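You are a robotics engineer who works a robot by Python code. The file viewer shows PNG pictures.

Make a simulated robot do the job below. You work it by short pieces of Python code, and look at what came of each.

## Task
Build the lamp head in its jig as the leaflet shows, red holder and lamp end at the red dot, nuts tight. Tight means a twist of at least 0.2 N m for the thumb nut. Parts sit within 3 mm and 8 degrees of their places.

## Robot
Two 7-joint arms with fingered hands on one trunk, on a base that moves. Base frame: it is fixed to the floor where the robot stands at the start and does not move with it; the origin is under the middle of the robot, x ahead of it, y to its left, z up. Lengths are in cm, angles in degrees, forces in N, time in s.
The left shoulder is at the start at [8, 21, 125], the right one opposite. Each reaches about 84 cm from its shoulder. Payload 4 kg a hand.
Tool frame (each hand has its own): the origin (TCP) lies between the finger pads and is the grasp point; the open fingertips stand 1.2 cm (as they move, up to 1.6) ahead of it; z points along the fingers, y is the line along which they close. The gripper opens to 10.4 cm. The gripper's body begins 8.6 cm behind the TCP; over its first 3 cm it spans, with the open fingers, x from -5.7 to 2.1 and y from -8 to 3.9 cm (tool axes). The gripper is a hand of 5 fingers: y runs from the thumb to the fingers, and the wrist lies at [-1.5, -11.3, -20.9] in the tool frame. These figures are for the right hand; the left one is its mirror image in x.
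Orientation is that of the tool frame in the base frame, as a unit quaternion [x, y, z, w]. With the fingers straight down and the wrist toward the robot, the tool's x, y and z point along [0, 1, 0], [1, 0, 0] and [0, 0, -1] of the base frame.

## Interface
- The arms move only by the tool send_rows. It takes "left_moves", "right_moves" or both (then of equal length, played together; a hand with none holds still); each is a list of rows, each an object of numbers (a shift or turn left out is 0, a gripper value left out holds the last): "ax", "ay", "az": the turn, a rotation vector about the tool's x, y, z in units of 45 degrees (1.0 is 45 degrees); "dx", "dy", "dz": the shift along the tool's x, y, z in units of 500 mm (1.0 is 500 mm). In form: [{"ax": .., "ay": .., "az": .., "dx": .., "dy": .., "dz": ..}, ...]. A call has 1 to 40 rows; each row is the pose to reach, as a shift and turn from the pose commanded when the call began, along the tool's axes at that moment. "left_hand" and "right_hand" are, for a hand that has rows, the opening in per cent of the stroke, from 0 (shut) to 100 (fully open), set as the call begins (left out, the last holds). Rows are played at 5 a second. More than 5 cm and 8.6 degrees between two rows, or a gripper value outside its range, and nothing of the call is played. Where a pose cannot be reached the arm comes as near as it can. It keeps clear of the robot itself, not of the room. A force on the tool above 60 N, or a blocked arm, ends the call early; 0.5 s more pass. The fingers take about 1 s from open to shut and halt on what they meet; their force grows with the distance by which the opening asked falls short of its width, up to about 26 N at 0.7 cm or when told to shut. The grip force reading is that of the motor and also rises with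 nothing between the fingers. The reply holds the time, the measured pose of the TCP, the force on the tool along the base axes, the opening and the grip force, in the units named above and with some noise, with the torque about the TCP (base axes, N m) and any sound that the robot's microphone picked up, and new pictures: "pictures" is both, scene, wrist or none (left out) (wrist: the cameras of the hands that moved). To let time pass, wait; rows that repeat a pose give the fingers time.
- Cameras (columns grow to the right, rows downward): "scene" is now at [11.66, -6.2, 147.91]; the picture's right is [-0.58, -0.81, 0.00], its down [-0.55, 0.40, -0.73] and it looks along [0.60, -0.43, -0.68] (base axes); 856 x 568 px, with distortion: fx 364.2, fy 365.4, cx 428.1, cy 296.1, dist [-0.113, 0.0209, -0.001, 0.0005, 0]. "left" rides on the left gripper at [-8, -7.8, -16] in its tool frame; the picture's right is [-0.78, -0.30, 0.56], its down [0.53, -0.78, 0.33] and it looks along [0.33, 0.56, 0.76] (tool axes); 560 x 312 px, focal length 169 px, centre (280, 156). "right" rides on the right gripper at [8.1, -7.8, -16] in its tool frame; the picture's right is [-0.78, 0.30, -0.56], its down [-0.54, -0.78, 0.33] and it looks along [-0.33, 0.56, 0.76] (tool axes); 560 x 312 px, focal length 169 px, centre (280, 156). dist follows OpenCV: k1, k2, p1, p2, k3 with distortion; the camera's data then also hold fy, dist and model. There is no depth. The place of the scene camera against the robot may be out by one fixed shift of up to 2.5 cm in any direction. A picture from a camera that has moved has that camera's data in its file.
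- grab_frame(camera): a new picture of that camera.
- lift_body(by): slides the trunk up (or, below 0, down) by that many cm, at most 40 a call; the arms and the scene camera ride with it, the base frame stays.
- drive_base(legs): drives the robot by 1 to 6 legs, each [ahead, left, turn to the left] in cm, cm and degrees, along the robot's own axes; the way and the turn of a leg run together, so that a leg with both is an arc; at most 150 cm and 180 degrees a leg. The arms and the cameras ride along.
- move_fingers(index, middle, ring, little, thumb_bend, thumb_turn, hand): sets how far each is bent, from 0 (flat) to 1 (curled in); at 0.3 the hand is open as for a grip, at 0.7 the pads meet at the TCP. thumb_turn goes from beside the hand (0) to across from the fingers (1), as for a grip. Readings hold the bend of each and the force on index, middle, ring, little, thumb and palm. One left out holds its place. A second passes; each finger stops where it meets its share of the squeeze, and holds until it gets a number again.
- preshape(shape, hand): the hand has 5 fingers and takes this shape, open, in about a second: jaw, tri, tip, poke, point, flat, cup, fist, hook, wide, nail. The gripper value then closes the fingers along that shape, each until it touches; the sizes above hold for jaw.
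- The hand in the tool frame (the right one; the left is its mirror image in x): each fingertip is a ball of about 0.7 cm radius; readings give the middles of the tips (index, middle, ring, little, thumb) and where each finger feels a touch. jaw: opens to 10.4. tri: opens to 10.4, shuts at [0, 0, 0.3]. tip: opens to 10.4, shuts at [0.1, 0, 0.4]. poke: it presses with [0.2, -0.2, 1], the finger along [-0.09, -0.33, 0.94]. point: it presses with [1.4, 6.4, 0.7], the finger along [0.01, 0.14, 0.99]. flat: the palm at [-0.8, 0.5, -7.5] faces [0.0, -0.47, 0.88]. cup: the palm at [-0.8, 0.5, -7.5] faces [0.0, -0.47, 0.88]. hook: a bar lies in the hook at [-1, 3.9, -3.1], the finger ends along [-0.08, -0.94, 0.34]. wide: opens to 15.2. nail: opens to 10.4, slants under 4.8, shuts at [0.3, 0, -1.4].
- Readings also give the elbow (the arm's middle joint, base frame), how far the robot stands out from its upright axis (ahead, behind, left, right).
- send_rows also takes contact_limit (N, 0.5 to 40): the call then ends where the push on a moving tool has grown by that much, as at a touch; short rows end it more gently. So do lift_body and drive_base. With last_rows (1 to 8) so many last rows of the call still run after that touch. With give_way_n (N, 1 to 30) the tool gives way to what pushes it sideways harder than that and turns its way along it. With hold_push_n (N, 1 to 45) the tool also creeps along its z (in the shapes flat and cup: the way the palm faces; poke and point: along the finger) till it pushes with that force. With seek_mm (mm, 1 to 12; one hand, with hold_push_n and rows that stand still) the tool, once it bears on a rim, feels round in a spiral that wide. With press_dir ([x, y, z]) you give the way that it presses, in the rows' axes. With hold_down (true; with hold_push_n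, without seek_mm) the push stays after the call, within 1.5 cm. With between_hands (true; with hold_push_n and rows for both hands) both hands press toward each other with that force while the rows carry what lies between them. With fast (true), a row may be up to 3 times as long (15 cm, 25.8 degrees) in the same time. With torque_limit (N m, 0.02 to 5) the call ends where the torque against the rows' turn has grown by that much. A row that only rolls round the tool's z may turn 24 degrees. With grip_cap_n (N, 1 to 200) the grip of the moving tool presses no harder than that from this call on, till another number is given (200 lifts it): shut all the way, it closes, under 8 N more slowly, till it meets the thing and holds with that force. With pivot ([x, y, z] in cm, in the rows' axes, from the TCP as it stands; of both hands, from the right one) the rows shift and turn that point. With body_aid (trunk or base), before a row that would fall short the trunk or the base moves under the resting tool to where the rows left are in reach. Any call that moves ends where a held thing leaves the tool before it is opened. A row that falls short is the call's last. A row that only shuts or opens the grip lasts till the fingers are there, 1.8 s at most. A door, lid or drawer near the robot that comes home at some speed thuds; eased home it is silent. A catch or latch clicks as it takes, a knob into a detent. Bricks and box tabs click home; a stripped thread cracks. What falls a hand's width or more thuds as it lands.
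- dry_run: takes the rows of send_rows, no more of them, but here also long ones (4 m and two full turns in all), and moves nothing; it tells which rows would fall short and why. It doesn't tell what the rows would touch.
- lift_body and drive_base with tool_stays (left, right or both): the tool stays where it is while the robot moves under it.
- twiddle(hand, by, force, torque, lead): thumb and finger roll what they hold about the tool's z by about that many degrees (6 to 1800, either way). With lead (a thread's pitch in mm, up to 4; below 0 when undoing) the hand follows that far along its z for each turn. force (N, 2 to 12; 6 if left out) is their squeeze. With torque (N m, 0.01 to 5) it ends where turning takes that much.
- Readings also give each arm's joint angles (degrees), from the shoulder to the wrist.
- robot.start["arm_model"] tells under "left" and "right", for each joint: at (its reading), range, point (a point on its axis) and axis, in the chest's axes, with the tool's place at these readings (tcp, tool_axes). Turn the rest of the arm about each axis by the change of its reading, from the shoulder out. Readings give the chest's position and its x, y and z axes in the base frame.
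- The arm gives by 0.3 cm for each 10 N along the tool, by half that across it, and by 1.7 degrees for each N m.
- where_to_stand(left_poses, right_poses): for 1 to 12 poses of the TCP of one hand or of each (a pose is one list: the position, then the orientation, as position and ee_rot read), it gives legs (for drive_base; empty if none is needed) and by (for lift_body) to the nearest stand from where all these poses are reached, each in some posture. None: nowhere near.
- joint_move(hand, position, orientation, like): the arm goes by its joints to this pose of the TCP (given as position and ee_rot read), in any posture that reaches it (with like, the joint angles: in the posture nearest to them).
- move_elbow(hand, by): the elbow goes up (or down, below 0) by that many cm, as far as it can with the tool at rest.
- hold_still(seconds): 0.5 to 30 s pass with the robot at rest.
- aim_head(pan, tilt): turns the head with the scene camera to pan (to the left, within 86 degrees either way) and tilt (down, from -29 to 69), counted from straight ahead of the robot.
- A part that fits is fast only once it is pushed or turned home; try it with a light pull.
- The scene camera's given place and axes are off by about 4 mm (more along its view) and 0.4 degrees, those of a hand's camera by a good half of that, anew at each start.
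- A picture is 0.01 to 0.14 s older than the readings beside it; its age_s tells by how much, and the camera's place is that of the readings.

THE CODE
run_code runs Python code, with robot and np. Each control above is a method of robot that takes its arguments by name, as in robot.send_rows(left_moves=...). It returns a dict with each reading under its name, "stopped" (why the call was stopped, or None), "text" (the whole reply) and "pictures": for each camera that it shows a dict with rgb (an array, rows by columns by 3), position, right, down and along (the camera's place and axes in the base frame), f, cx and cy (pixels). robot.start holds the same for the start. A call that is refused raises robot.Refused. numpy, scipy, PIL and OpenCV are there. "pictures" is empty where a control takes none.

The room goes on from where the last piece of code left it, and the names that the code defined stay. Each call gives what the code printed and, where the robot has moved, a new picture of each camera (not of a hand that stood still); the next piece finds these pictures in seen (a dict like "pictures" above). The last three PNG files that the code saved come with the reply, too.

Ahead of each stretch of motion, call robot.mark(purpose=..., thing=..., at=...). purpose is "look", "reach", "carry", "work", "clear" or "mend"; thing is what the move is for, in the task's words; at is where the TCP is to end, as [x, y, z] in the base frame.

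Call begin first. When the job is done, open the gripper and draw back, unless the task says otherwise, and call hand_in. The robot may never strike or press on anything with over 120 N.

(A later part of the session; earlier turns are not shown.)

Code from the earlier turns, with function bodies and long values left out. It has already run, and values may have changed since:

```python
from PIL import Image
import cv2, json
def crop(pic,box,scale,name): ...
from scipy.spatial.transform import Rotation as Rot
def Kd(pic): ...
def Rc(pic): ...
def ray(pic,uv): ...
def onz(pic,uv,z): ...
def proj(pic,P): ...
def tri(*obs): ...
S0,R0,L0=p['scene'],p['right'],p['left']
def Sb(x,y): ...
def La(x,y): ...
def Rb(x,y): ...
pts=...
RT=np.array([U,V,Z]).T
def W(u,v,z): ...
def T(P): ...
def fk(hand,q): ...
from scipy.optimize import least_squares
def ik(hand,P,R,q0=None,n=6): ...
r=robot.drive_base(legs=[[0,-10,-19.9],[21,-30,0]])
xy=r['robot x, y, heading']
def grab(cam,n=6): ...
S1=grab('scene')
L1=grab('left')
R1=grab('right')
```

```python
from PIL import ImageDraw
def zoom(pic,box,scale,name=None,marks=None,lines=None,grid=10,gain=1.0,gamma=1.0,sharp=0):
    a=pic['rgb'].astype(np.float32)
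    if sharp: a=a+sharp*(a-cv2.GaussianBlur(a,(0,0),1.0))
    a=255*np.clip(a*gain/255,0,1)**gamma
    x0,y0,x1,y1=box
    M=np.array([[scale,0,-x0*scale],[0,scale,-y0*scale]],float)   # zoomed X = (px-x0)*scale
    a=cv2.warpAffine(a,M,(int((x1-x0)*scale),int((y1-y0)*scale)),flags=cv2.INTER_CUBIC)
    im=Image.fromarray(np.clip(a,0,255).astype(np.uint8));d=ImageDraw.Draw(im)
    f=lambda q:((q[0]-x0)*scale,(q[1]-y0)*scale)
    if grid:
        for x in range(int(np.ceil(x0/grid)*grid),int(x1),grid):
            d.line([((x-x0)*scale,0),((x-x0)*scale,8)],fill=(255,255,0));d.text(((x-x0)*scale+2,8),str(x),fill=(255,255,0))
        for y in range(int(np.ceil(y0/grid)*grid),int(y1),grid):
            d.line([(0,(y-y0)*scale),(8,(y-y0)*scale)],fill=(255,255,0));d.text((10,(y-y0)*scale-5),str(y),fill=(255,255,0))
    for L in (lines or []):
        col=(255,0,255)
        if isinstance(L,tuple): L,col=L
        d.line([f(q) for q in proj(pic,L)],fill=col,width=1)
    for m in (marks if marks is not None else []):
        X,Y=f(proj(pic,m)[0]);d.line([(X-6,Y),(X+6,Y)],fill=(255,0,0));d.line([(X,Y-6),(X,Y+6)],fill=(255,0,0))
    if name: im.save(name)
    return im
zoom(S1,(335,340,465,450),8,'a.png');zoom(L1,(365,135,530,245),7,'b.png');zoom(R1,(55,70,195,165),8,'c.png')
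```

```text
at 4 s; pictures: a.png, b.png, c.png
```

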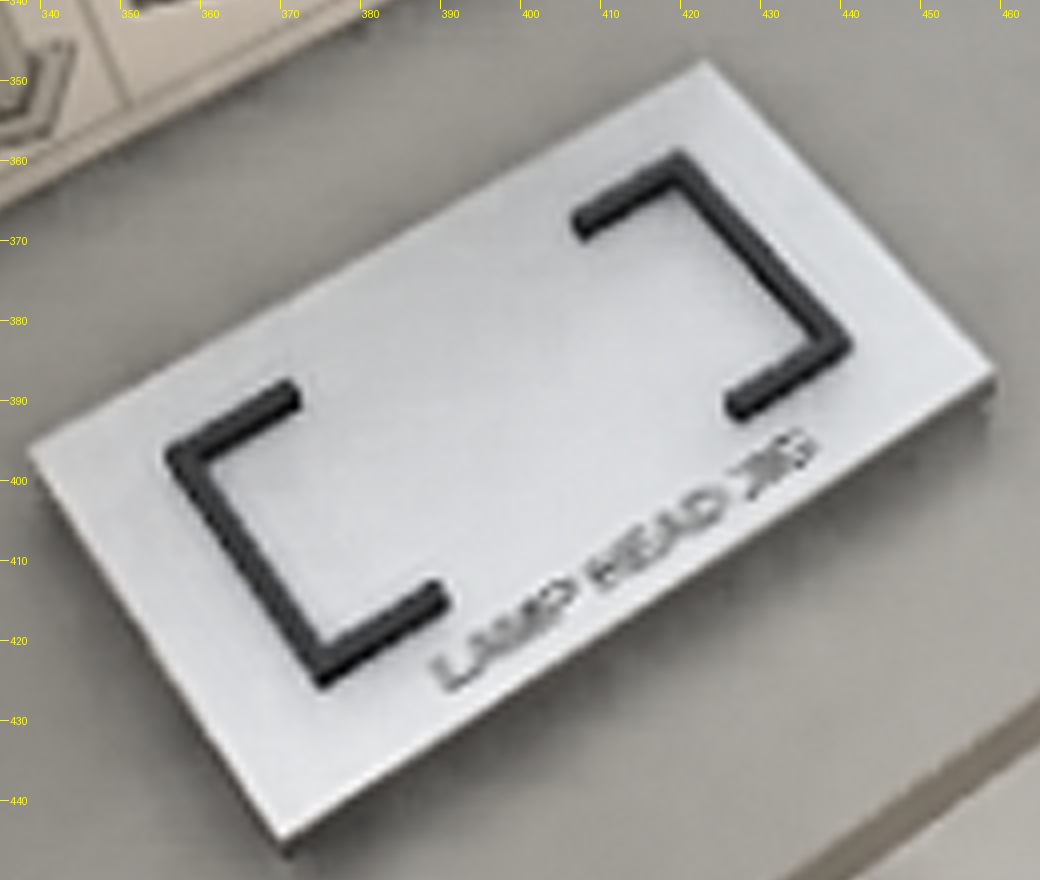

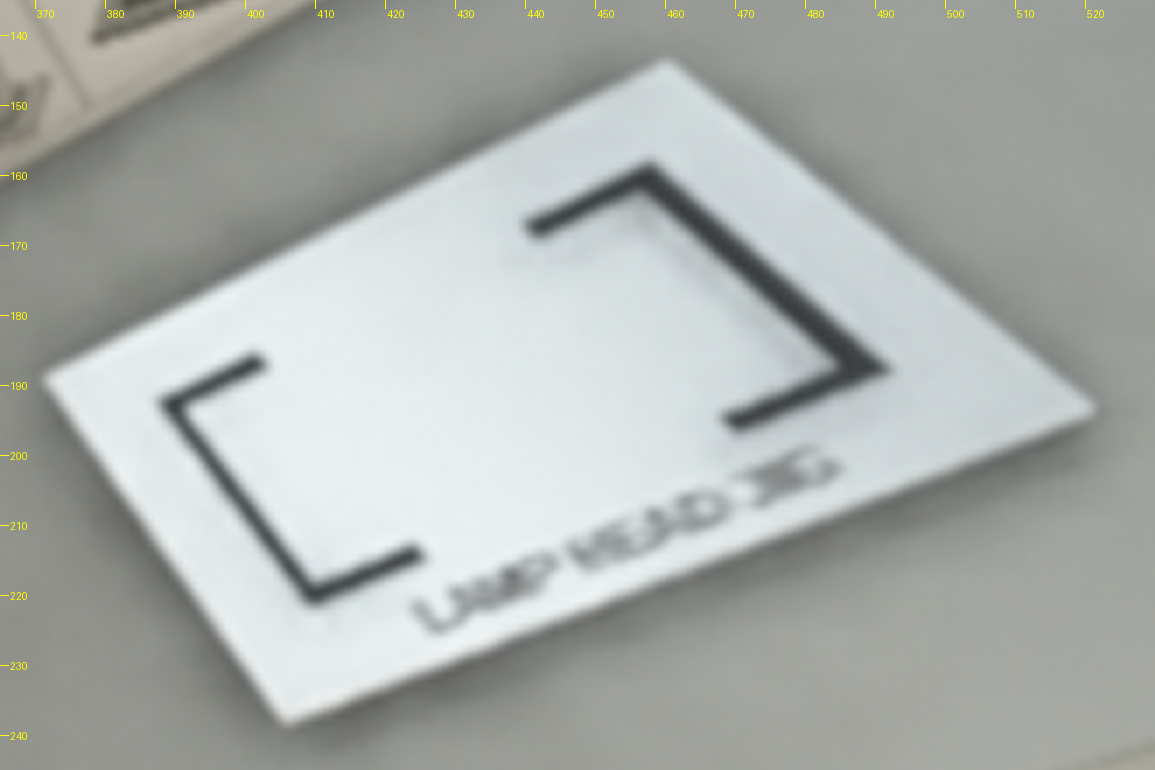

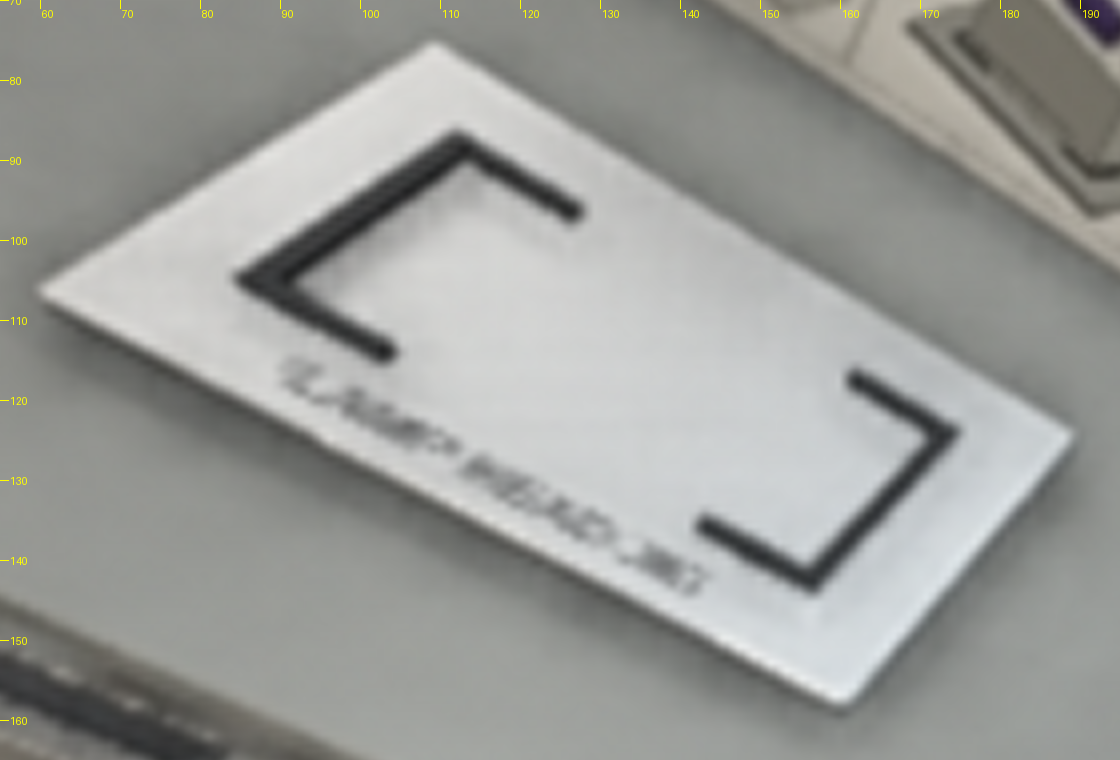

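```python
PICS={}
def reg(name,pic,cam,head=None):
    pic=dict(pic);pic['cam']=cam;pic['raw']={k:np.array(pic[k],float) for k in ('position','right','down','along')}
    pic['head']=head if head is not None else 0;PICS[name]=pic;return pic
S0=reg('S0',S0,'scene',0.2);L0=reg('L0',L0,'left');R0=reg('R0',R0,'right')
S1=reg('S1',S1,'scene',-20.5);L1=reg('L1',L1,'left');R1=reg('R1',R1,'right')
CAL={'scene':np.zeros(6),'left':np.zeros(6),'right':np.zeros(6),'shift':np.zeros(3)}
def applycal(pic,cal=None):
    cal=cal or CAL;c=cal[pic['cam']];R=Rc(pic['raw'])
    pos=pic['raw']['position']+R@c[:3]
    if pic['cam']=='scene': pos=pos+Rot.from_euler('z',pic['head'],degrees=True).apply(cal['shift'])
    R=R@Rot.from_rotvec(np.radians(c[3:])).as_matrix()
    pic['position']=pos;pic['right'],pic['down'],pic['along']=R.T
    return pic
OBS=[]
def ob(pn,box,scale,d):
    for k,(X,Y) in d.items(): OBS.append((pn,k,np.array([box[0]+X/scale,box[1]+Y/scale])))
for k,(s,l,r) in pts.items():
    OBS+= [('S0',k,np.array(Sb(*s))),('L0',k,np.array(La(*l))),('R0',k,np.array(Rb(*r)))]
ob('S1',(335,340),8,{'jBL':(26,451),'jBR':(706,58),'jFR':(998,372),'jFL':(281,843),'bBL':(163,451),'bBR':(678,148),'bFR':(852,340)})
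ob('L1',(365,135),7,{'jBL':(39,378),'jBR':(666,56),'jFR':(1102,408),'jFL':(286,728),'bBL':(157,401),'bBR':(650,160),'bFR':(893,370)})
ob('R1',(55,70),8,{'jBL':(434,38),'jBR':(1078,434),'jFR':(842,710),'jFL':(35,291),'bBL':(456,127),'bBR':(961,430)})
def ba(verbose=True):
    names=sorted({k for _,k,_ in OBS});names=[n for n in names if sum(k==n for _,k,_ in OBS)>1]
    X0=[tri(*[(PICS[pn],uv) for pn,k,uv in OBS if k==n])[0] for n in names]
    keys=['scene','left','right','shift'];sig=np.r_[[.4,.4,.6,.4,.4,.4],[.22,.22,.3,.22,.22,.22]*2,[1.3]*3]
    def un(x): return {'scene':x[:6],'left':x[6:12],'right':x[12:18],'shift':x[18:21]}
    byp={}
    for pn,k,uv in OBS:
        if k in names: byp.setdefault(pn,[]).append((names.index(k),uv))
    def f(x):
        cal=un(x);X=x[21:].reshape(-1,3);res=[x[:21]/sig]
        for pn,L in byp.items():
            pic=applycal(PICS[pn],cal)
            res.append((proj(pic,X[[i for i,_ in L]])-np.array([u for _,u in L])).ravel()/0.4)
        return np.concatenate(res)
    r=least_squares(f,np.r_[np.concatenate([CAL[k] for k in keys]),np.ravel(X0)],loss='soft_l1',f_scale=2)
    CAL.update(un(r.x))
    for pic in PICS.values(): applycal(pic)
    PT=dict(zip(names,r.x[21:].reshape(-1,3)))
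    if verbose:
        print(CAL,'rms px',np.sqrt(np.mean(r.fun[21:]**2))*.4)
        for n in names: print(n,T(PT[n]),[ (pn,round(float(np.linalg.norm(proj(PICS[pn],PT[n])[0]-uv)),1)) for pn,k,uv in OBS if k==n])
    return PT
PT=ba()
```

```text
{'scene': array([-0.12, -0.05, -0.21,  0.  ,  0.22,  0.12]), 'left': array([ 0.01,  0.08, -0.16,  0.17, -0.1 ,  0.05]), 'right': array([ 0.02, -0.03,  0.22, -0.06, -0.07, -0.21]), 'shift': array([0.39, 1.32, 1.11])} rms px 0.2208696273550122
bBL [ 71.46 -55.42  90.41] [('S1', 0.1), ('L1', 0.1), ('R1', 0.1)]
bBR [ 71.53 -70.16  90.37] [('S1', 0.3), ('L1', 0.1), ('R1', 0.2)]
bFR [ 64.5  -70.18  90.38] [('S1', 0.0), ('L1', 0.0)]
g1 [71.74  2.74 89.06] [('S0', 0.2), ('L0', 0.3), ('R0', 0.3)]
g2 [71.68 -2.24 89.1 ] [('S0', 0.2), ('L0', 0.2), ('R0', 0.1)]
hole1 [90.3  -4.28 96.69] [('S0', 0.1), ('L0', 0.1), ('R0', 0.1)]
hole2 [ 90.21 -15.25  96.71] [('S0', 0.0), ('L0', 0.0), ('R0', 0.0)]
jBL [ 73.91 -52.84  89.64] [('S1', 0.5), ('L1', 0.5), ('R1', 0.3)]
jBR [ 74.03 -72.76  89.63] [('S1', 0.1), ('L1', 0.1), ('R1', 0.1)]
jFL [ 62.   -52.95  89.65] [('S1', 0.1), ('L1', 0.5), ('R1', 0.3)]
jFR [ 62.11 -72.77  89.53] [('S1', 0.1), ('L1', 0.4), ('R1', 0.7)]
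nut1 [71.66 -9.26 89.69] [('S0', 0.2), ('L0', 0.2), ('R0', 0.1)]
nut2 [ 71.65 -15.24  89.7 ] [('S0', 0.3), ('L0', 0.1), ('R0', 0.4)]
reddot [78.64 14.25 90.39] [('S0', 0.1), ('L0', 0.2), ('R0', 0.2)]
rod1 [89.71 15.12 99.53] [('S0', 0.4), ('L0', 1.4), ('R0', 0.4)]
rod2 [90.    4.17 99.5 ] [('S0', 0.1), ('L0', 0.4), ('R0', 0.4)]
sp1 [71.8  14.72 92.79] [('S0', 0.1), ('L0', 0.0), ('R0', 0.1)]
sp2 [71.68  9.68 92.9 ] [('S0', 0.2), ('L0', 0.2), ('R0', 0.2)]
at 4 s; pictures: none, as the robot has not moved
```

```python
def chest(r=None):
    r=r or LAST
    return np.array(r['chest position'],float),np.array(r['chest axes'],float).T
LAST=r
CP,CR=chest()
def ikw(hand,Pt,Rt,q0=None,n=1):
    # Pt,Rt in table frame
    CP,CR=chest()
    q,e=ik(hand,CR.T@(RT@Pt-CP),CR.T@RT@Rt,q0,n)
    return q,e,[T(CR@x+CP) for x in fk(hand,q)[2]]
camR=np.array([[-0.78,0.30,-0.56],[-0.54,-0.78,0.33],[-0.33,0.56,0.76]]).T;camP=np.array([8.1,-7.8,-16])
sph=[((x,y,z),1.0) for x in(-4.8,1.4) for y in (-5.8,6.4) for z in (0,-5,-10)]+[((-1.5,-3,-10),5),((-1.5,-7,-15),5),((-1.5,-11.3,-20.9),6),((8.1,-7.8,-16),3.5),((5,-10,-19),3)]
SP=np.array([s[0] for s in sph],float);SR=np.array([s[1] for s in sph])
def dbox(P,lo,hi): return np.linalg.norm(np.maximum(0,np.maximum(np.array(lo)-P,P-np.array(hi))),axis=1)
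def clear(Pt,Rt):
    Q=Pt+SP@Rt.T
    return np.array([(dbox(Q,lo,hi)-SR).min() for lo,hi in [((54,-86,0),(110,20,89.6)),((79,-86,88),(100,-42,118)),((58,-72,88),(78,-50,130)),((50,-77,102),(66,-50,140))]])
rs=np.random.RandomState(1);cands=[]
tg=np.array([68,-62.8,94.]);ends=np.array([[68,-55,90],[68,-70,90],[68,-55,103],[68,-70,103],[65,-70,90],[71,-70,90],[68,-62.8,94]])
for i in range(150000):
    az=np.radians(rs.uniform(-20,110));el=np.radians(rs.uniform(12,32));d=rs.uniform(16,26)
    dv=np.array([np.cos(az)*np.cos(el),np.sin(az)*np.cos(el),-np.sin(el)]);C=tg-d*dv
    Rt=Rot.random(random_state=rs).as_matrix()
    c=(ends-C)@(Rt@camR)
    if c[:,2].min()<3: continue
    uv=c[:,:2]/c[:,2:]*169.3+[280,156]
    if uv[:,0].min()<8 or uv[:,0].max()>552 or uv[:,1].min()<6 or uv[:,1].max()>306: continue
    if not((uv[:,0]<240).all() or (uv[:,1]<118).all() or ((uv[:,0]<275)&(uv[:,1]<200)|(uv[:,1]<118)).all()): continue
    Pt=C-Rt@camP
    if clear(Pt,Rt).min()<2: continue
    cands.append((c[-1,2]/16.93,np.degrees(az),np.degrees(el),d,Pt,Rt,uv[-1]))
print(len(cands));cands.sort(key=lambda c:c[0])
good=[]
for c in cands[:70]:
    q,e,pp=ikw('right',c[4],c[5])
    if e<0.1:
        good.append((c,q));print(len(good)-1,np.round(c[:4],2),c[4],'z',c[5][:,2],'y',c[5][:,1],c[6].round(),q.round(),'elb',pp[3].round())
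```

```text
Traceback (most recent call last):
  File "code10", line 6, in <module>
    CP,CR=chest()
          ~~~~~^^
  File "code10", line 4, in chest
    return np.array(r['chest position'],float),np.array(r['chest axes'],float).T
                    ~^^^^^^^^^^^^^^^^^^
TypeError: tuple indices must be integers or slices, not str
at 4 s; pictures: none, as the robot has not moved
```

```python
g=robot.grab_frame(camera='left');print(g.keys())
LAST=g if 'chest position' in g else {'chest position':[7.86,-45.41,124.97],'chest axes':[[0.9378,-0.3472,-0.0024],[0.3472,0.9378,0.002],[0.0015,-0.0027,1.0]]}
def ikw(hand,Pt,Rt,q0=None,n=1):
    CP,CR=chest()
    q,e=ik(hand,CR.T@(RT@Pt-CP),CR.T@RT@Rt,q0,n)
    return q,e,[T(CR@x+CP) for x in fk(hand,q)[2]]
camR=np.array([[-0.78,0.30,-0.56],[-0.54,-0.78,0.33],[-0.33,0.56,0.76]]).T;camP=np.array([8.1,-7.8,-16])
sph=[((x,y,z),1.0) for x in(-4.8,1.4) for y in (-5.8,6.4) for z in (0,-5,-10)]+[((-1.5,-3,-10),5),((-1.5,-7,-15),5),((-1.5,-11.3,-20.9),6),((8.1,-7.8,-16),3.5),((5,-10,-19),3)]
SP=np.array([s[0] for s in sph],float);SR=np.array([s[1] for s in sph])
def dbox(P,lo,hi): return np.linalg.norm(np.maximum(0,np.maximum(np.array(lo)-P,P-np.array(hi))),axis=1)
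def clear(Pt,Rt):
    Q=Pt+SP@Rt.T
    return np.array([(dbox(Q,lo,hi)-SR).min() for lo,hi in [((54,-86,0),(110,20,89.6)),((79,-86,88),(100,-42,118)),((58,-72,88),(78,-50,130)),((50,-77,102),(66,-50,140))]])
rs=np.random.RandomState(1);cands=[]
tg=np.array([68,-62.8,94.]);ends=np.array([[68,-55,90],[68,-70,90],[68,-55,103],[68,-70,103],[65,-70,90],[71,-70,90],[68,-62.8,94]])
RR=Rot.random(300000,random_state=rs).as_matrix()
for i in range(300000):
    az=np.radians(rs.uniform(-20,110));el=np.radians(rs.uniform(12,32));d=rs.uniform(16,26)
    dv=np.array([np.cos(az)*np.cos(el),np.sin(az)*np.cos(el),-np.sin(el)]);C=tg-d*dv
    Rt=RR[i]
    c=(ends-C)@(Rt@camR)
    if c[:,2].min()<3: continue
    uv=c[:,:2]/c[:,2:]*169.3+[280,156]
    if uv[:,0].min()<8 or uv[:,0].max()>552 or uv[:,1].min()<6 or uv[:,1].max()>306: continue
    if not((uv[:,0]<240).all() or (uv[:,1]<118).all() or ((uv[:,0]<275)&(uv[:,1]<200)|(uv[:,1]<118)).all()): continue
    Pt=C-Rt@camP
    if clear(Pt,Rt).min()<2: continue
    cands.append((c[-1,2]/16.93,np.degrees(az),np.degrees(el),d,Pt,Rt,uv[-1]))
print(len(cands));cands.sort(key=lambda c:c[0])
good=[]
for c in cands[:90]:
    q,e,pp=ikw('right',c[4],c[5])
    if e<0.1:
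        good.append((c,q));print(len(good)-1,np.round(c[:4],2),c[4],'z',c[5][:,2],'y',c[5][:,1],c[6].round(),q.round(),'elb',pp[3].round())
```

```text
dict_keys(['stopped', 'text', 'taken', 'pictures'])
0
at 4 s; pictures: none, as the robot has not moved
```

```python
N=1500000
az=np.radians(rs.uniform(-30,110,N));el=np.radians(rs.uniform(10,42,N));d=rs.uniform(16,32,N)
dv=np.c_[np.cos(az)*np.cos(el),np.sin(az)*np.cos(el),-np.sin(el)];C=tg-d[:,None]*dv
RR=Rot.random(N,random_state=rs).as_matrix()
c=np.einsum('nki,nij->nkj',ends[None]-C[:,None],RR@camR)
uv=c[...,:2]/c[...,2:]*169.3+[280,156]
ok=(c[...,2].min(1)>3)&(uv[...,0].min(1)>8)&(uv[...,0].max(1)<552)&(uv[...,1].min(1)>6)&(uv[...,1].max(1)<306)
ok&=((uv[...,0]<240)|((uv[...,0]<275)&(uv[...,1]<200))|(uv[...,1]<118)|((uv[...,0]>400)&(uv[...,1]<180))).all(1)
idx=np.where(ok)[0];print(len(idx))
cands=[]
for i in idx:
    Pt=C[i]-RR[i]@camP;cl=clear(Pt,RR[i])
    if cl.min()>1.5: cands.append((c[i,-1,2]/16.93,np.degrees(az[i]),np.degrees(el[i]),d[i],Pt,RR[i],uv[i,-1]))
print(len(cands));cands.sort(key=lambda c:c[0])
good=[]
for cc in cands[:120]:
    q,e,pp=ikw('right',cc[4],cc[5])
    if e<0.1:
        good.append((cc,q));print(len(good)-1,np.round(cc[:4],2),cc[4],'z',cc[5][:,2],'y',cc[5][:,1],cc[6].round(),q.round(),'elb',pp[3].round())
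```

```text
5] [ 48.69 -59.09  92.45] z [ 0.88  0.22 -0.43] y [-0.26 -0.54 -0.8 ] [149. 195.] [ 16. -66. -20. 142. -28. -44. 148.] elb [  3. -54. 114.]
53 [  1.47 -28.17  12.21  30.67] [ 50.23 -58.53  86.  ] z [ 0.83 -0.08 -0.56] y [-0.   -0.99  0.13] [163. 117.] [ 23. -55. -33. 104.  62.  54.  -4.] elb [  6. -52. 109.]
54 [ 1.47  9.68 34.06 31.89] [ 48.13 -64.44  93.51] z [ 0.75  0.33 -0.57] y [-0.08 -0.81 -0.58] [147. 185.] [ 27. -64.  -3. 145.   1. -44.  95.] elb [  5. -48. 114.]
55 [  1.48 -14.84  13.41  30.57] [ 50.6  -66.    89.39] z [ 0.89 -0.06 -0.44] y [ 0.08 -0.95  0.29] [160. 166.] [ 73. -66.  -5. 109. 132. -43. -93.] elb [ 22. -34. 115.]
56 [ 1.48 53.95 29.5  31.8 ] [ 68.75 -82.87 100.34] z [ 0.45  0.4  -0.8 ] y [0.73 0.35 0.59] [148. 134.] [ 72.  33. -22.  78.  85. -90. -62.] elb [ 34. -75.  99.]
57 [ 1.48 -7.19 17.47 30.94] [ 51.76 -68.78  92.38] z [ 0.96 -0.04 -0.29] y [ 0.01 -0.99  0.17] [173. 216.] [ 74. -63.  -5. 112. 128. -43. -74.] elb [ 23. -34. 113.]
58 [ 1.48 11.95 17.59 31.68] [ 47.76 -59.83  89.05] z [ 0.75  0.62 -0.23] y [ 0.27 -0.61 -0.75] [151. 127.] [ 59. -56.  11. 125.  64. -69.  27.] elb [ 17. -38. 110.]
59 [  1.48 -11.99  23.54  30.47] [ 50.04 -61.1   89.5 ] z [ 0.83  0.15 -0.53] y [ 0.06 -0.98 -0.19] [162. 148.] [-31. -49. -17. 124. 107.  73.  -5.] elb [ 10. -73. 107.]
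60 [ 1.48 17.14 13.99 30.49] [ 51.11 -58.2   92.7 ] z [ 0.93  0.37 -0.06] y [-0.05 -0.02 -1.  ] [166. 183.] [ 45. -56.   4. 133.  55. -66.  93.] elb [ 12. -42. 110.]
61 [  1.48 -14.65  40.59  31.95] [ 49.08 -65.35  97.87] z [ 0.69 -0.08 -0.72] y [-0.09 -1.    0.03] [154. 198.] [ -3. -47. -33. 140. -78. -83. 133.] elb [  7. -63. 106.]
62 [ 1.49 52.85 19.61 29.92] [ 68.88 -79.77  98.42] z [ 0.52  0.56 -0.65] y [0.56 0.35 0.75] [170. 149.] [ 71.  30. -22.  69.  97. -92. -76.] elb [ 34. -74.  98.]
63 [ 1.49 -5.56 21.93 30.74] [ 50.84 -57.84  89.61] z [ 0.92  0.2  -0.33] y [-0.06 -0.77 -0.64] [161. 165.] [ 23. -66. -23. 126. -70. -22. 172.] elb [  4. -51. 114.]
64 [  1.49 -16.47  10.32  31.65] [ 50.75 -67.77  93.92] z [ 0.97 -0.22 -0.13] y [-0.14 -0.88  0.45] [175. 229.] [ 82. -61.  -5. 100. 142. -65. -97.] elb [ 26. -34. 112.]
65 [ 1.5  35.02 16.25 31.4 ] [ 50.04 -64.38  93.3 ] z [ 0.81  0.56 -0.19] y [-0.23  0.01 -0.97] [168. 209.] [  6. -37.  42. 129.  66. -90. 116.] elb [ 11. -58. 102.]
66 [ 1.5   7.9  34.72 31.55] [ 48.38 -61.39  94.06] z [ 0.74  0.42 -0.53] y [-0.04 -0.75 -0.66] [154. 159.] [ 19. -65.  -4. 147.   1. -47. 104.] elb [  4. -52. 114.]
67 [  1.5  -25.62  20.51  31.57] [ 50.33 -64.06  94.85] z [ 0.89 -0.36 -0.29] y [-0.29 -0.92  0.25] [177. 227.] [ 15. -48. -36. 108.  62.  78.  -2.] elb [  7. -56. 106.]
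68 [ 1.51 12.49 12.53 31.98] [ 48.2  -60.31  87.41] z [ 0.77  0.62 -0.15] y [ 0.34 -0.6  -0.72] [153. 131.] [ 57. -53.  12. 117.  72. -68.  20.] elb [ 17. -39. 108.]
69 [  1.51 -27.17  20.7   30.4 ] [ 51.6  -63.08  93.46] z [ 0.87 -0.28 -0.39] y [-0.18 -0.94  0.27] [179. 198.] [  7. -44. -35. 109.  71.  79. -11.] elb [  8. -59. 104.]
70 [ 1.51 23.87 24.52 31.18] [ 49.12 -62.64  92.9 ] z [ 0.74  0.62 -0.25] y [ 0.08 -0.45 -0.89] [161. 160.] [ 37. -46.  19. 135.  54. -78.  70.] elb [ 13. -46. 105.]
71 [ 1.51  7.17 39.79 30.31] [ 49.2  -62.81  94.54] z [ 0.51  0.57 -0.64] y [ 0.32 -0.82 -0.47] [178. 117.] [ 40. -50.   5. 146.  28. -68.  46.] elb [ 12. -45. 107.]
72 [ 1.51  0.17 32.34 31.58] [ 49.44 -66.95  93.58] z [ 0.76  0.21 -0.62] y [ 0.15 -0.98 -0.15] [159. 176.] [ -8. -66.  -2. 138. -58. -40. 147.] elb [  2. -65. 115.]
73 [ 1.52 19.24 25.38 31.86] [ 47.44 -57.    97.4 ] z [ 0.66  0.75 -0.02] y [ 0.23 -0.23 -0.95] [174.  91.] [ 34. -51.  23. 136.  73. -85.  66.] elb [ 11. -46. 108.]
74 [  1.53 -21.61  27.65  30.64] [ 51.49 -56.51  91.11] z [ 0.87  0.02 -0.5 ] y [-0.18 -0.92 -0.35] [171. 153.] [  4. -44. -43. 121. -80. -75. 171.] elb [  8. -60. 104.]
75 [ 1.53 59.75 35.7  31.49] [ 64.92 -81.88  95.73] z [ 0.12  0.61 -0.78] y [ 0.99 -0.05  0.11] [161. 150.] [ 76.  31. -27.  81.  70. -94. -22.] elb [ 33. -75.  98.]
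76 [  1.53 -29.87  16.52  31.56] [ 50.51 -61.07  91.65] z [ 0.88 -0.38 -0.29] y [-0.36 -0.92  0.12] [174. 208.] [ 30. -50. -43.  99.  58.  76.   9.] elb [  9. -50. 107.]
77 [ 1.53 -4.77 18.87 30.61] [ 52.19 -66.81  90.82] z [ 0.93  0.11 -0.35] y [ 0.13 -0.99  0.02] [179. 189.] [ 65. -63.  -4. 116. 117. -33. -59.] elb [ 19. -36. 113.]
78 [ 1.53 19.68 28.8  31.63] [ 47.5  -60.35  94.67] z [ 0.61  0.75 -0.26] y [ 0.26 -0.49 -0.83] [170. 110.] [ 35. -47.  24. 137.  61. -82.  57.] elb [ 12. -47. 106.]
79 [  1.53 -20.42  33.78  31.7 ] [ 48.91 -61.81  94.78] z [ 0.72 -0.04 -0.69] y [-0.05 -1.    0.01] [161. 166.] [ -7. -47. -36. 132. -82. -83. 144.] elb [  7. -65. 106.]
80 [ 1.53 -9.32 16.8  31.19] [ 51.19 -60.35  88.3 ] z [ 0.96  0.08 -0.28] y [-0.05 -0.9  -0.43] [169. 178.] [  7. -55. -24. 114.  83.  45.  21.] elb [  5. -59. 109.]
81 [ 1.54 12.73 32.05 31.89] [ 50.25 -68.36  93.37] z [ 0.78  0.34 -0.52] y [ 0.13 -0.91 -0.4 ] [166. 193.] [ 54. -56.   4. 138.  42. -46.  36.] elb [ 15. -40. 110.]
82 [ 1.54 52.36 31.32 29.67] [ 67.6  -77.74  98.07] z [ 0.3   0.61 -0.73] y [0.84 0.19 0.51] [188. 167.] [ 72.  27. -24.  79.  85. -92. -47.] elb [ 33. -73.  97.]
83 [  1.54 -10.86  17.18  30.86] [ 50.25 -66.41  89.97] z [ 0.79  0.09 -0.61] y [ 0.35 -0.88  0.32] [175. 135.] [ 66. -64.   1. 119. 109. -39. -76.] elb [ 19. -35. 114.]
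84 [ 1.55 11.93 23.17 31.94] [ 54.83 -74.55  96.17] z [ 0.88  0.28 -0.37] y [ 0.41 -0.85  0.33] [179. 217.] [ 56. -38.  12. 117.  99. -50. -38.] elb [ 20. -44. 102.]
85 [ 1.55 16.77 16.71 31.52] [ 50.94 -59.59  93.05] z [ 0.95  0.26 -0.17] y [-0.17 -0.   -0.98] [178. 206.] [ 45. -58.   0. 139.  43. -65. 108.] elb [ 12. -42. 111.]
86 [  1.55 -19.23  25.35  31.84] [ 50.1  -63.31  93.61] z [ 0.89 -0.18 -0.42] y [-0.2  -0.98  0.01] [175. 205.] [ -2. -47. -33. 118.  84.  78.  -7.] elb [  7. -63. 106.]
87 [ 1.55 -3.51 33.82 30.26] [ 52.4  -66.59  94.59] z [ 0.77  0.21 -0.6 ] y [ 0.25 -0.97 -0.02] [185. 174.] [ 43. -64.  -7. 136.  30. -14.  26.] elb [ 10. -42. 114.]
88 [ 1.56 14.46 29.64 31.78] [ 49.78 -63.4   93.28] z [ 0.83  0.39 -0.39] y [-0.05 -0.66 -0.75] [170. 186.] [ 44. -61.   1. 142.  30. -51.  75.] elb [ 11. -42. 112.]
89 [  1.56 -10.68  31.5   31.03] [ 50.23 -62.09  92.98] z [ 0.79  0.17 -0.59] y [ 0.07 -0.98 -0.18] [175. 157.] [-17. -55. -19. 134. -70. -64. 157.] elb [  6. -69. 109.]
90 [  1.56 -21.59  28.24  31.92] [ 49.08 -55.5   91.19] z [ 0.77  0.18 -0.62] y [ 0.02 -0.96 -0.26] [172. 116.] [-11. -47. -37. 127. -75. -76. 159.] elb [  8. -66. 106.]
91 [  1.57 -24.95  19.86  30.43] [ 50.45 -60.94  89.93] z [ 0.71  0.01 -0.7 ] y [ 0.28 -0.92  0.27] [193. 115.] [ -4. -54. -25. 120.  85.  58. -35.] elb [  5. -63. 109.]
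92 [  1.57 -23.79  17.98  30.97] [ 50.61 -62.4   90.94] z [ 0.84 -0.12 -0.52] y [ 0.05 -0.96  0.29] [177. 156.] [  6. -53. -28. 113.  69.  62. -14.] elb [  5. -59. 108.]
93 [  1.57 -23.77  29.09  31.87] [ 48.4  -60.34  93.04] z [ 0.69 -0.   -0.72] y [ 0.08 -0.99  0.08] [168. 136.] [-14. -47. -34. 129. -82. -83. 143.] elb [  8. -67. 106.]
94 [  1.57 -24.91  33.59  30.89] [ 51.58 -61.04  95.21] z [ 0.8  -0.13 -0.58] y [-0.16 -0.99  0.  ] [183. 183.] [  4. -42. -42. 125. -89. -83. 151.] elb [  9. -61. 104.]
95 [ 1.57 56.82 32.58 30.83] [ 67.61 -79.86  97.59] z [ 0.22  0.58 -0.79] y [0.88 0.23 0.42] [181. 152.] [ 75.  34. -31.  76.  84. -91. -45.] elb [ 33. -76.  99.]
96 [ 1.58 -2.19 33.74 31.56] [ 48.4  -64.02  93.27] z [ 0.57  0.4  -0.72] y [ 0.41 -0.9  -0.17] [179. 118.] [ 53. -65.   2. 142.  43. -43.   7.] elb [ 13. -38. 114.]
97 [  1.58 -24.14  28.5   31.66] [ 50.39 -58.02  92.43] z [ 0.84 -0.07 -0.54] y [-0.2  -0.96 -0.18] [173. 165.] [  3. -43. -45. 121. -86. -82. 165.] elb [  9. -61. 104.]
98 [ 1.58 61.75 36.83 31.18] [ 66.29 -80.34  96.55] z [ 0.08  0.64 -0.77] y [0.99 0.06 0.15] [178. 155.] [ 77.  35. -35.  77.  78. -92. -25.] elb [ 32. -77. 100.]
99 [ 1.58 49.48 32.49 31.39] [ 66.96 -79.83 100.3 ] z [ 0.38  0.47 -0.8 ] y [0.78 0.3  0.55] [176. 154.] [ 73.  29. -22.  84.  83. -92. -53.] elb [ 33. -74.  98.]
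at 4 s; pictures: none, as the robot has not moved
```

```python
for j,(cc,q) in enumerate(good):
    if cc[1]>40 or j<6: print(j,np.round(cc[:4],2),cc[4],'z',cc[5][:,2],'y',cc[5][:,1],cc[6].round(),q.round(),clear(cc[4],cc[5]).round(1))
```

```text
0 [ 1.18 61.69 12.35 29.27] [ 70.5  -78.73 106.51] z [ 0.65  0.74 -0.19] y [-0.06  0.3   0.95] [105. 201.] [  61.   39.  -19.   48.  126. -106. -103.] [7.3 3.5 2.9 1.6]
1 [ 1.19 53.2  16.18 31.3 ] [ 69.52 -85.91 103.23] z [ 0.82  0.3  -0.49] y [0.36 0.41 0.84] [ 83. 104.] [ 66.  28.  -5.  71.  99. -90. -94.] [7.5 4.2 9.1 5.7]
2 [ 1.2  52.82 15.9  27.7 ] [ 71.24 -81.19 100.96] z [ 0.76  0.35 -0.55] y [0.36 0.48 0.8 ] [128. 111.] [ 65.  26. -12.  73.  97. -88. -95.] [5.4 1.9 4.  2.4]
3 [ 1.21 48.16 15.05 29.64] [ 68.42 -84.11 100.44] z [ 0.79  0.31 -0.54] y [0.45 0.3  0.84] [106. 117.] [ 63.  21.  -0.  76.  94. -88. -88.] [4.8 4.7 7.9 3.7]
4 [ 1.22 40.52 23.17 30.83] [ 65.57 -84.46 103.59] z [ 0.77  0.11 -0.63] y [0.56 0.33 0.76] [ 96. 110.] [ 60.  16.   7.  95.  84. -87. -80.] [8.3 7.5 8.  2. ]
5 [ 1.22 46.32 24.38 30.88] [ 66.86 -85.09 100.09] z [ 0.67  0.33 -0.67] y [0.69 0.05 0.72] [ 91. 148.] [ 61.  19.   4.  86.  81. -85. -63.] [ 5.6  6.2 10.4  2.8]
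7 [ 1.23 41.95 22.9  31.72] [ 64.51 -85.47 100.04] z [ 0.73  0.33 -0.6 ] y [ 0.66 -0.11  0.74] [ 84. 170.] [ 57.  14.  15.  89.  83. -84. -60.] [ 4.7  9.5 10.5  3. ]
8 [ 1.23 46.34 26.07 31.28] [ 65.5  -85.86  98.28] z [ 0.59  0.34 -0.73] y [ 0.79 -0.06  0.61] [ 90. 144.] [ 61.  18.   6.  89.  73. -86. -54.] [ 4.5  7.7 11.1  2.8]
10 [ 1.26 49.6  17.58 31.86] [ 66.66 -86.99  96.92] z [ 0.65  0.37 -0.66] y [0.69 0.07 0.72] [ 94. 121.] [ 65.  22.   2.  75.  83. -88. -70.] [ 2.4  7.1 12.3  5.6]
11 [ 1.29 52.45 11.38 29.45] [ 69.41 -81.39 101.48] z [ 0.76  0.52 -0.39] y [0.26 0.31 0.91] [125. 153.] [ 66.  27. -11.  63. 109. -94. -95.] [5.4 4.1 5.3 2.9]
12 [ 1.29 56.03 36.02 30.43] [ 69.37 -82.09  99.55] z [ 0.45  0.56 -0.69] y [ 0.88 -0.18  0.43] [124. 210.] [ 63.  23.  -8.  86.  73. -84. -31.] [3.7 2.5 6.9 2.7]
13 [ 1.29 43.92 24.34 31.99] [ 66.51 -81.63 107.06] z [ 0.79  0.38 -0.48] y [0.38 0.3  0.87] [100. 181.] [ 65.  21.  -1.  86.  99. -91. -77.] [11.3  6.7  5.5  1.7]
14 [ 1.29 99.58 30.38 31.54] [ 56.34 -82.59 101.53] z [-0.59  0.8  -0.1 ] y [-0.03 -0.14 -0.99] [115.  91.] [  65.   89. -116.   44.  128. -115.   34.] [4.4 3.9 8.  3. ]
15 [ 1.3  51.27 12.67 28.16] [ 69.36 -78.08  99.49] z [ 0.61  0.74 -0.29] y [ 0.47 -0.04  0.88] [157. 213.] [ 61.  23.  -8.  60. 110. -93. -74.] [2.  2.6 3.9 3.7]
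16 [ 1.31 63.73 10.12 31.79] [ 70.99 -82.81 105.41] z [ 0.74  0.62 -0.26] y [-0.06  0.44  0.89] [105. 144.] [  64.   43.  -20.   43.  123. -105. -113.] [7.6 4.1 6.1 3.2]
18 [ 1.33 40.68 17.7  31.65] [ 63.48 -85.36  97.52] z [ 0.7   0.28 -0.66] y [0.68 0.06 0.73] [114. 120.] [ 60.  14.  12.  87.  82. -89. -71.] [ 2.9  9.7 10.7  3.8]
19 [ 1.34 48.53 24.84 29.76] [ 68.89 -78.23 103.88] z [ 0.63  0.6  -0.5 ] y [0.48 0.2  0.85] [144. 206.] [ 65.  24. -11.  77. 101. -90. -70.] [7.6 3.1 2.9 1.7]
21 [ 1.35 50.18 36.33 31.44] [ 65.31 -81.37  98.54] z [ 0.63  0.6  -0.49] y [ 0.73 -0.68  0.1 ] [164. 265.] [ 45.   7.  18. 102.  62. -78.   1.] [3.2 7.7 3.8 1.8]
22 [ 1.36 42.83 18.46 31.09] [ 65.64 -82.98 100.45] z [ 0.74  0.38 -0.56] y [0.55 0.14 0.82] [125. 154.] [ 63.  17.   4.  83.  92. -90. -74.] [5.  7.  7.8 3.4]
25 [ 1.37 53.59 21.71 28.96] [ 70.49 -78.63 101.93] z [ 0.62  0.51 -0.6 ] y [0.4  0.46 0.79] [153. 154.] [ 69.  31. -22.  72. 101. -91. -84.] [6.6 1.7 1.6 1.7]
26 [ 1.37 53.29 12.4  31.46] [ 68.42 -82.06 100.09] z [ 0.64  0.72 -0.28] y [ 0.47 -0.07  0.88] [136. 213.] [ 64.  27.  -7.  56. 110. -95. -73.] [2.6 3.6 7.7 5.4]
27 [ 1.38 63.39 37.52 29.99] [ 68.6  -79.69  96.88] z [ 0.37  0.74 -0.56] y [ 0.91 -0.42  0.04] [169. 234.] [ 62.  20.  -8.  87.  65. -86.  -2.] [2.1 3.3 3.5 2.5]
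28 [ 1.4  41.74 22.11 30.63] [ 66.04 -80.41 102.1 ] z [ 0.7   0.44 -0.55] y [0.54 0.17 0.82] [141. 176.] [ 63.  17.   1.  86.  93. -91. -70.] [6.2 6.3 5.1 2.1]
30 [ 1.4  49.29 11.85 30.52] [ 67.74 -81.97  99.26] z [ 0.71  0.51 -0.47] y [0.41 0.24 0.88] [142. 151.] [ 67.  24.  -9.  67. 102. -94. -87.] [3.6 4.9 6.3 3.2]
32 [ 1.41 60.7  13.28 31.5 ] [ 70.86 -81.66 102.33] z [ 0.63  0.67 -0.4 ] y [0.23 0.34 0.91] [134. 167.] [  66.   40.  -23.   48.  117. -100.  -95.] [6.4 2.1 5.6 4.4]
35 [ 1.41 61.1  14.14 31.27] [ 71.74 -82.84 103.05] z [ 0.78  0.38 -0.51] y [0.12 0.7  0.71] [151.  91.] [  70.   39.  -25.   62.  108.  -94. -112.] [7.7 2.5 4.5 2. ]
36 [ 1.41 51.45 19.98 31.46] [ 67.88 -79.5  102.31] z [ 0.56  0.78 -0.26] y [ 0.59 -0.16  0.79] [168. 247.] [ 62.  22.  -5.  67. 107. -92. -56.] [4.5 3.6 4.7 2.6]
37 [ 1.42 50.55 19.49 30.05] [ 68.79 -81.53  99.58] z [ 0.63  0.39 -0.67] y [0.52 0.44 0.73] [156. 124.] [ 70.  27. -16.  76.  92. -91. -83.] [4.6 3.1 4.6 2.3]
38 [ 1.42 45.73 25.26 30.03] [ 67.55 -79.54 101.1 ] z [ 0.6   0.49 -0.63] y [0.62 0.21 0.75] [154. 171.] [ 66.  21.  -8.  83.  90. -90. -66.] [5.3 4.  4.  1.8]
42 [ 1.44 47.86 25.21 29.34] [ 68.49 -78.48 100.87] z [ 0.56  0.48 -0.68] y [0.57 0.36 0.73] [166. 159.] [ 69.  25. -16.  81.  92. -91. -71.] [5.7 3.  2.  1.5]
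44 [ 1.44 53.6  10.19 31.6 ] [ 68.83 -84.81 100.66] z [ 0.83  0.19 -0.53] y [0.26 0.71 0.66] [171.  66.] [  71.   29.  -14.   72.   96.  -94. -112.] [5.8 5.1 6.3 2.3]
46 [ 1.44 50.3  14.76 29.31] [ 68.61 -81.05  97.04] z [ 0.62  0.39 -0.68] y [0.5  0.48 0.72] [176. 110.] [ 70.  26. -17.  73.  91. -92. -89.] [2.1 3.3 3.9 1.6]
56 [ 1.48 53.95 29.5  31.8 ] [ 68.75 -82.87 100.34] z [ 0.45  0.4  -0.8 ] y [0.73 0.35 0.59] [148. 134.] [ 72.  33. -22.  78.  85. -90. -62.] [6.3 2.1 6.5 4.7]
62 [ 1.49 52.85 19.61 29.92] [ 68.88 -79.77  98.42] z [ 0.52  0.56 -0.65] y [0.56 0.35 0.75] [170. 149.] [ 71.  30. -22.  69.  97. -92. -76.] [2.8 2.4 3.5 2.8]
75 [ 1.53 59.75 35.7  31.49] [ 64.92 -81.88  95.73] z [ 0.12  0.61 -0.78] y [ 0.99 -0.05  0.11] [161. 150.] [ 76.  31. -27.  81.  70. -94. -22.] [1.6 6.6 7.5 4.4]
82 [ 1.54 52.36 31.32 29.67] [ 67.6  -77.74  98.07] z [ 0.3   0.61 -0.73] y [0.84 0.19 0.51] [188. 167.] [ 72.  27. -24.  79.  85. -92. -47.] [2.3 2.9 2.4 2.4]
95 [ 1.57 56.82 32.58 30.83] [ 67.61 -79.86  97.59] z [ 0.22  0.58 -0.79] y [0.88 0.23 0.42] [181. 152.] [ 75.  34. -31.  76.  84. -91. -45.] [2.4 2.7 4.3 4. ]
98 [ 1.58 61.75 36.83 31.18] [ 66.29 -80.34  96.55] z [ 0.08  0.64 -0.77] y [0.99 0.06 0.15] [178. 155.] [ 77.  35. -35.  77.  78. -92. -25.] [2.1 4.7 5.9 4.3]
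99 [ 1.58 49.48 32.49 31.39] [ 66.96 -79.83 100.3 ] z [ 0.38  0.47 -0.8 ] y [0.78 0.3  0.55] [176. 154.] [ 73.  29. -22.  84.  83. -92. -53.] [5.3 3.7 3.8 2.4]
at 4 s; pictures: none, as the robot has not moved
```

```python
zoom(S0,(245,160,385,300),8,'a.png');zoom(R0,(190,0,330,110),8,'b.png');zoom(L0,(270,0,400,110),8,'c.png')
```

```text
at 4 s; pictures: a.png, b.png, c.png
```

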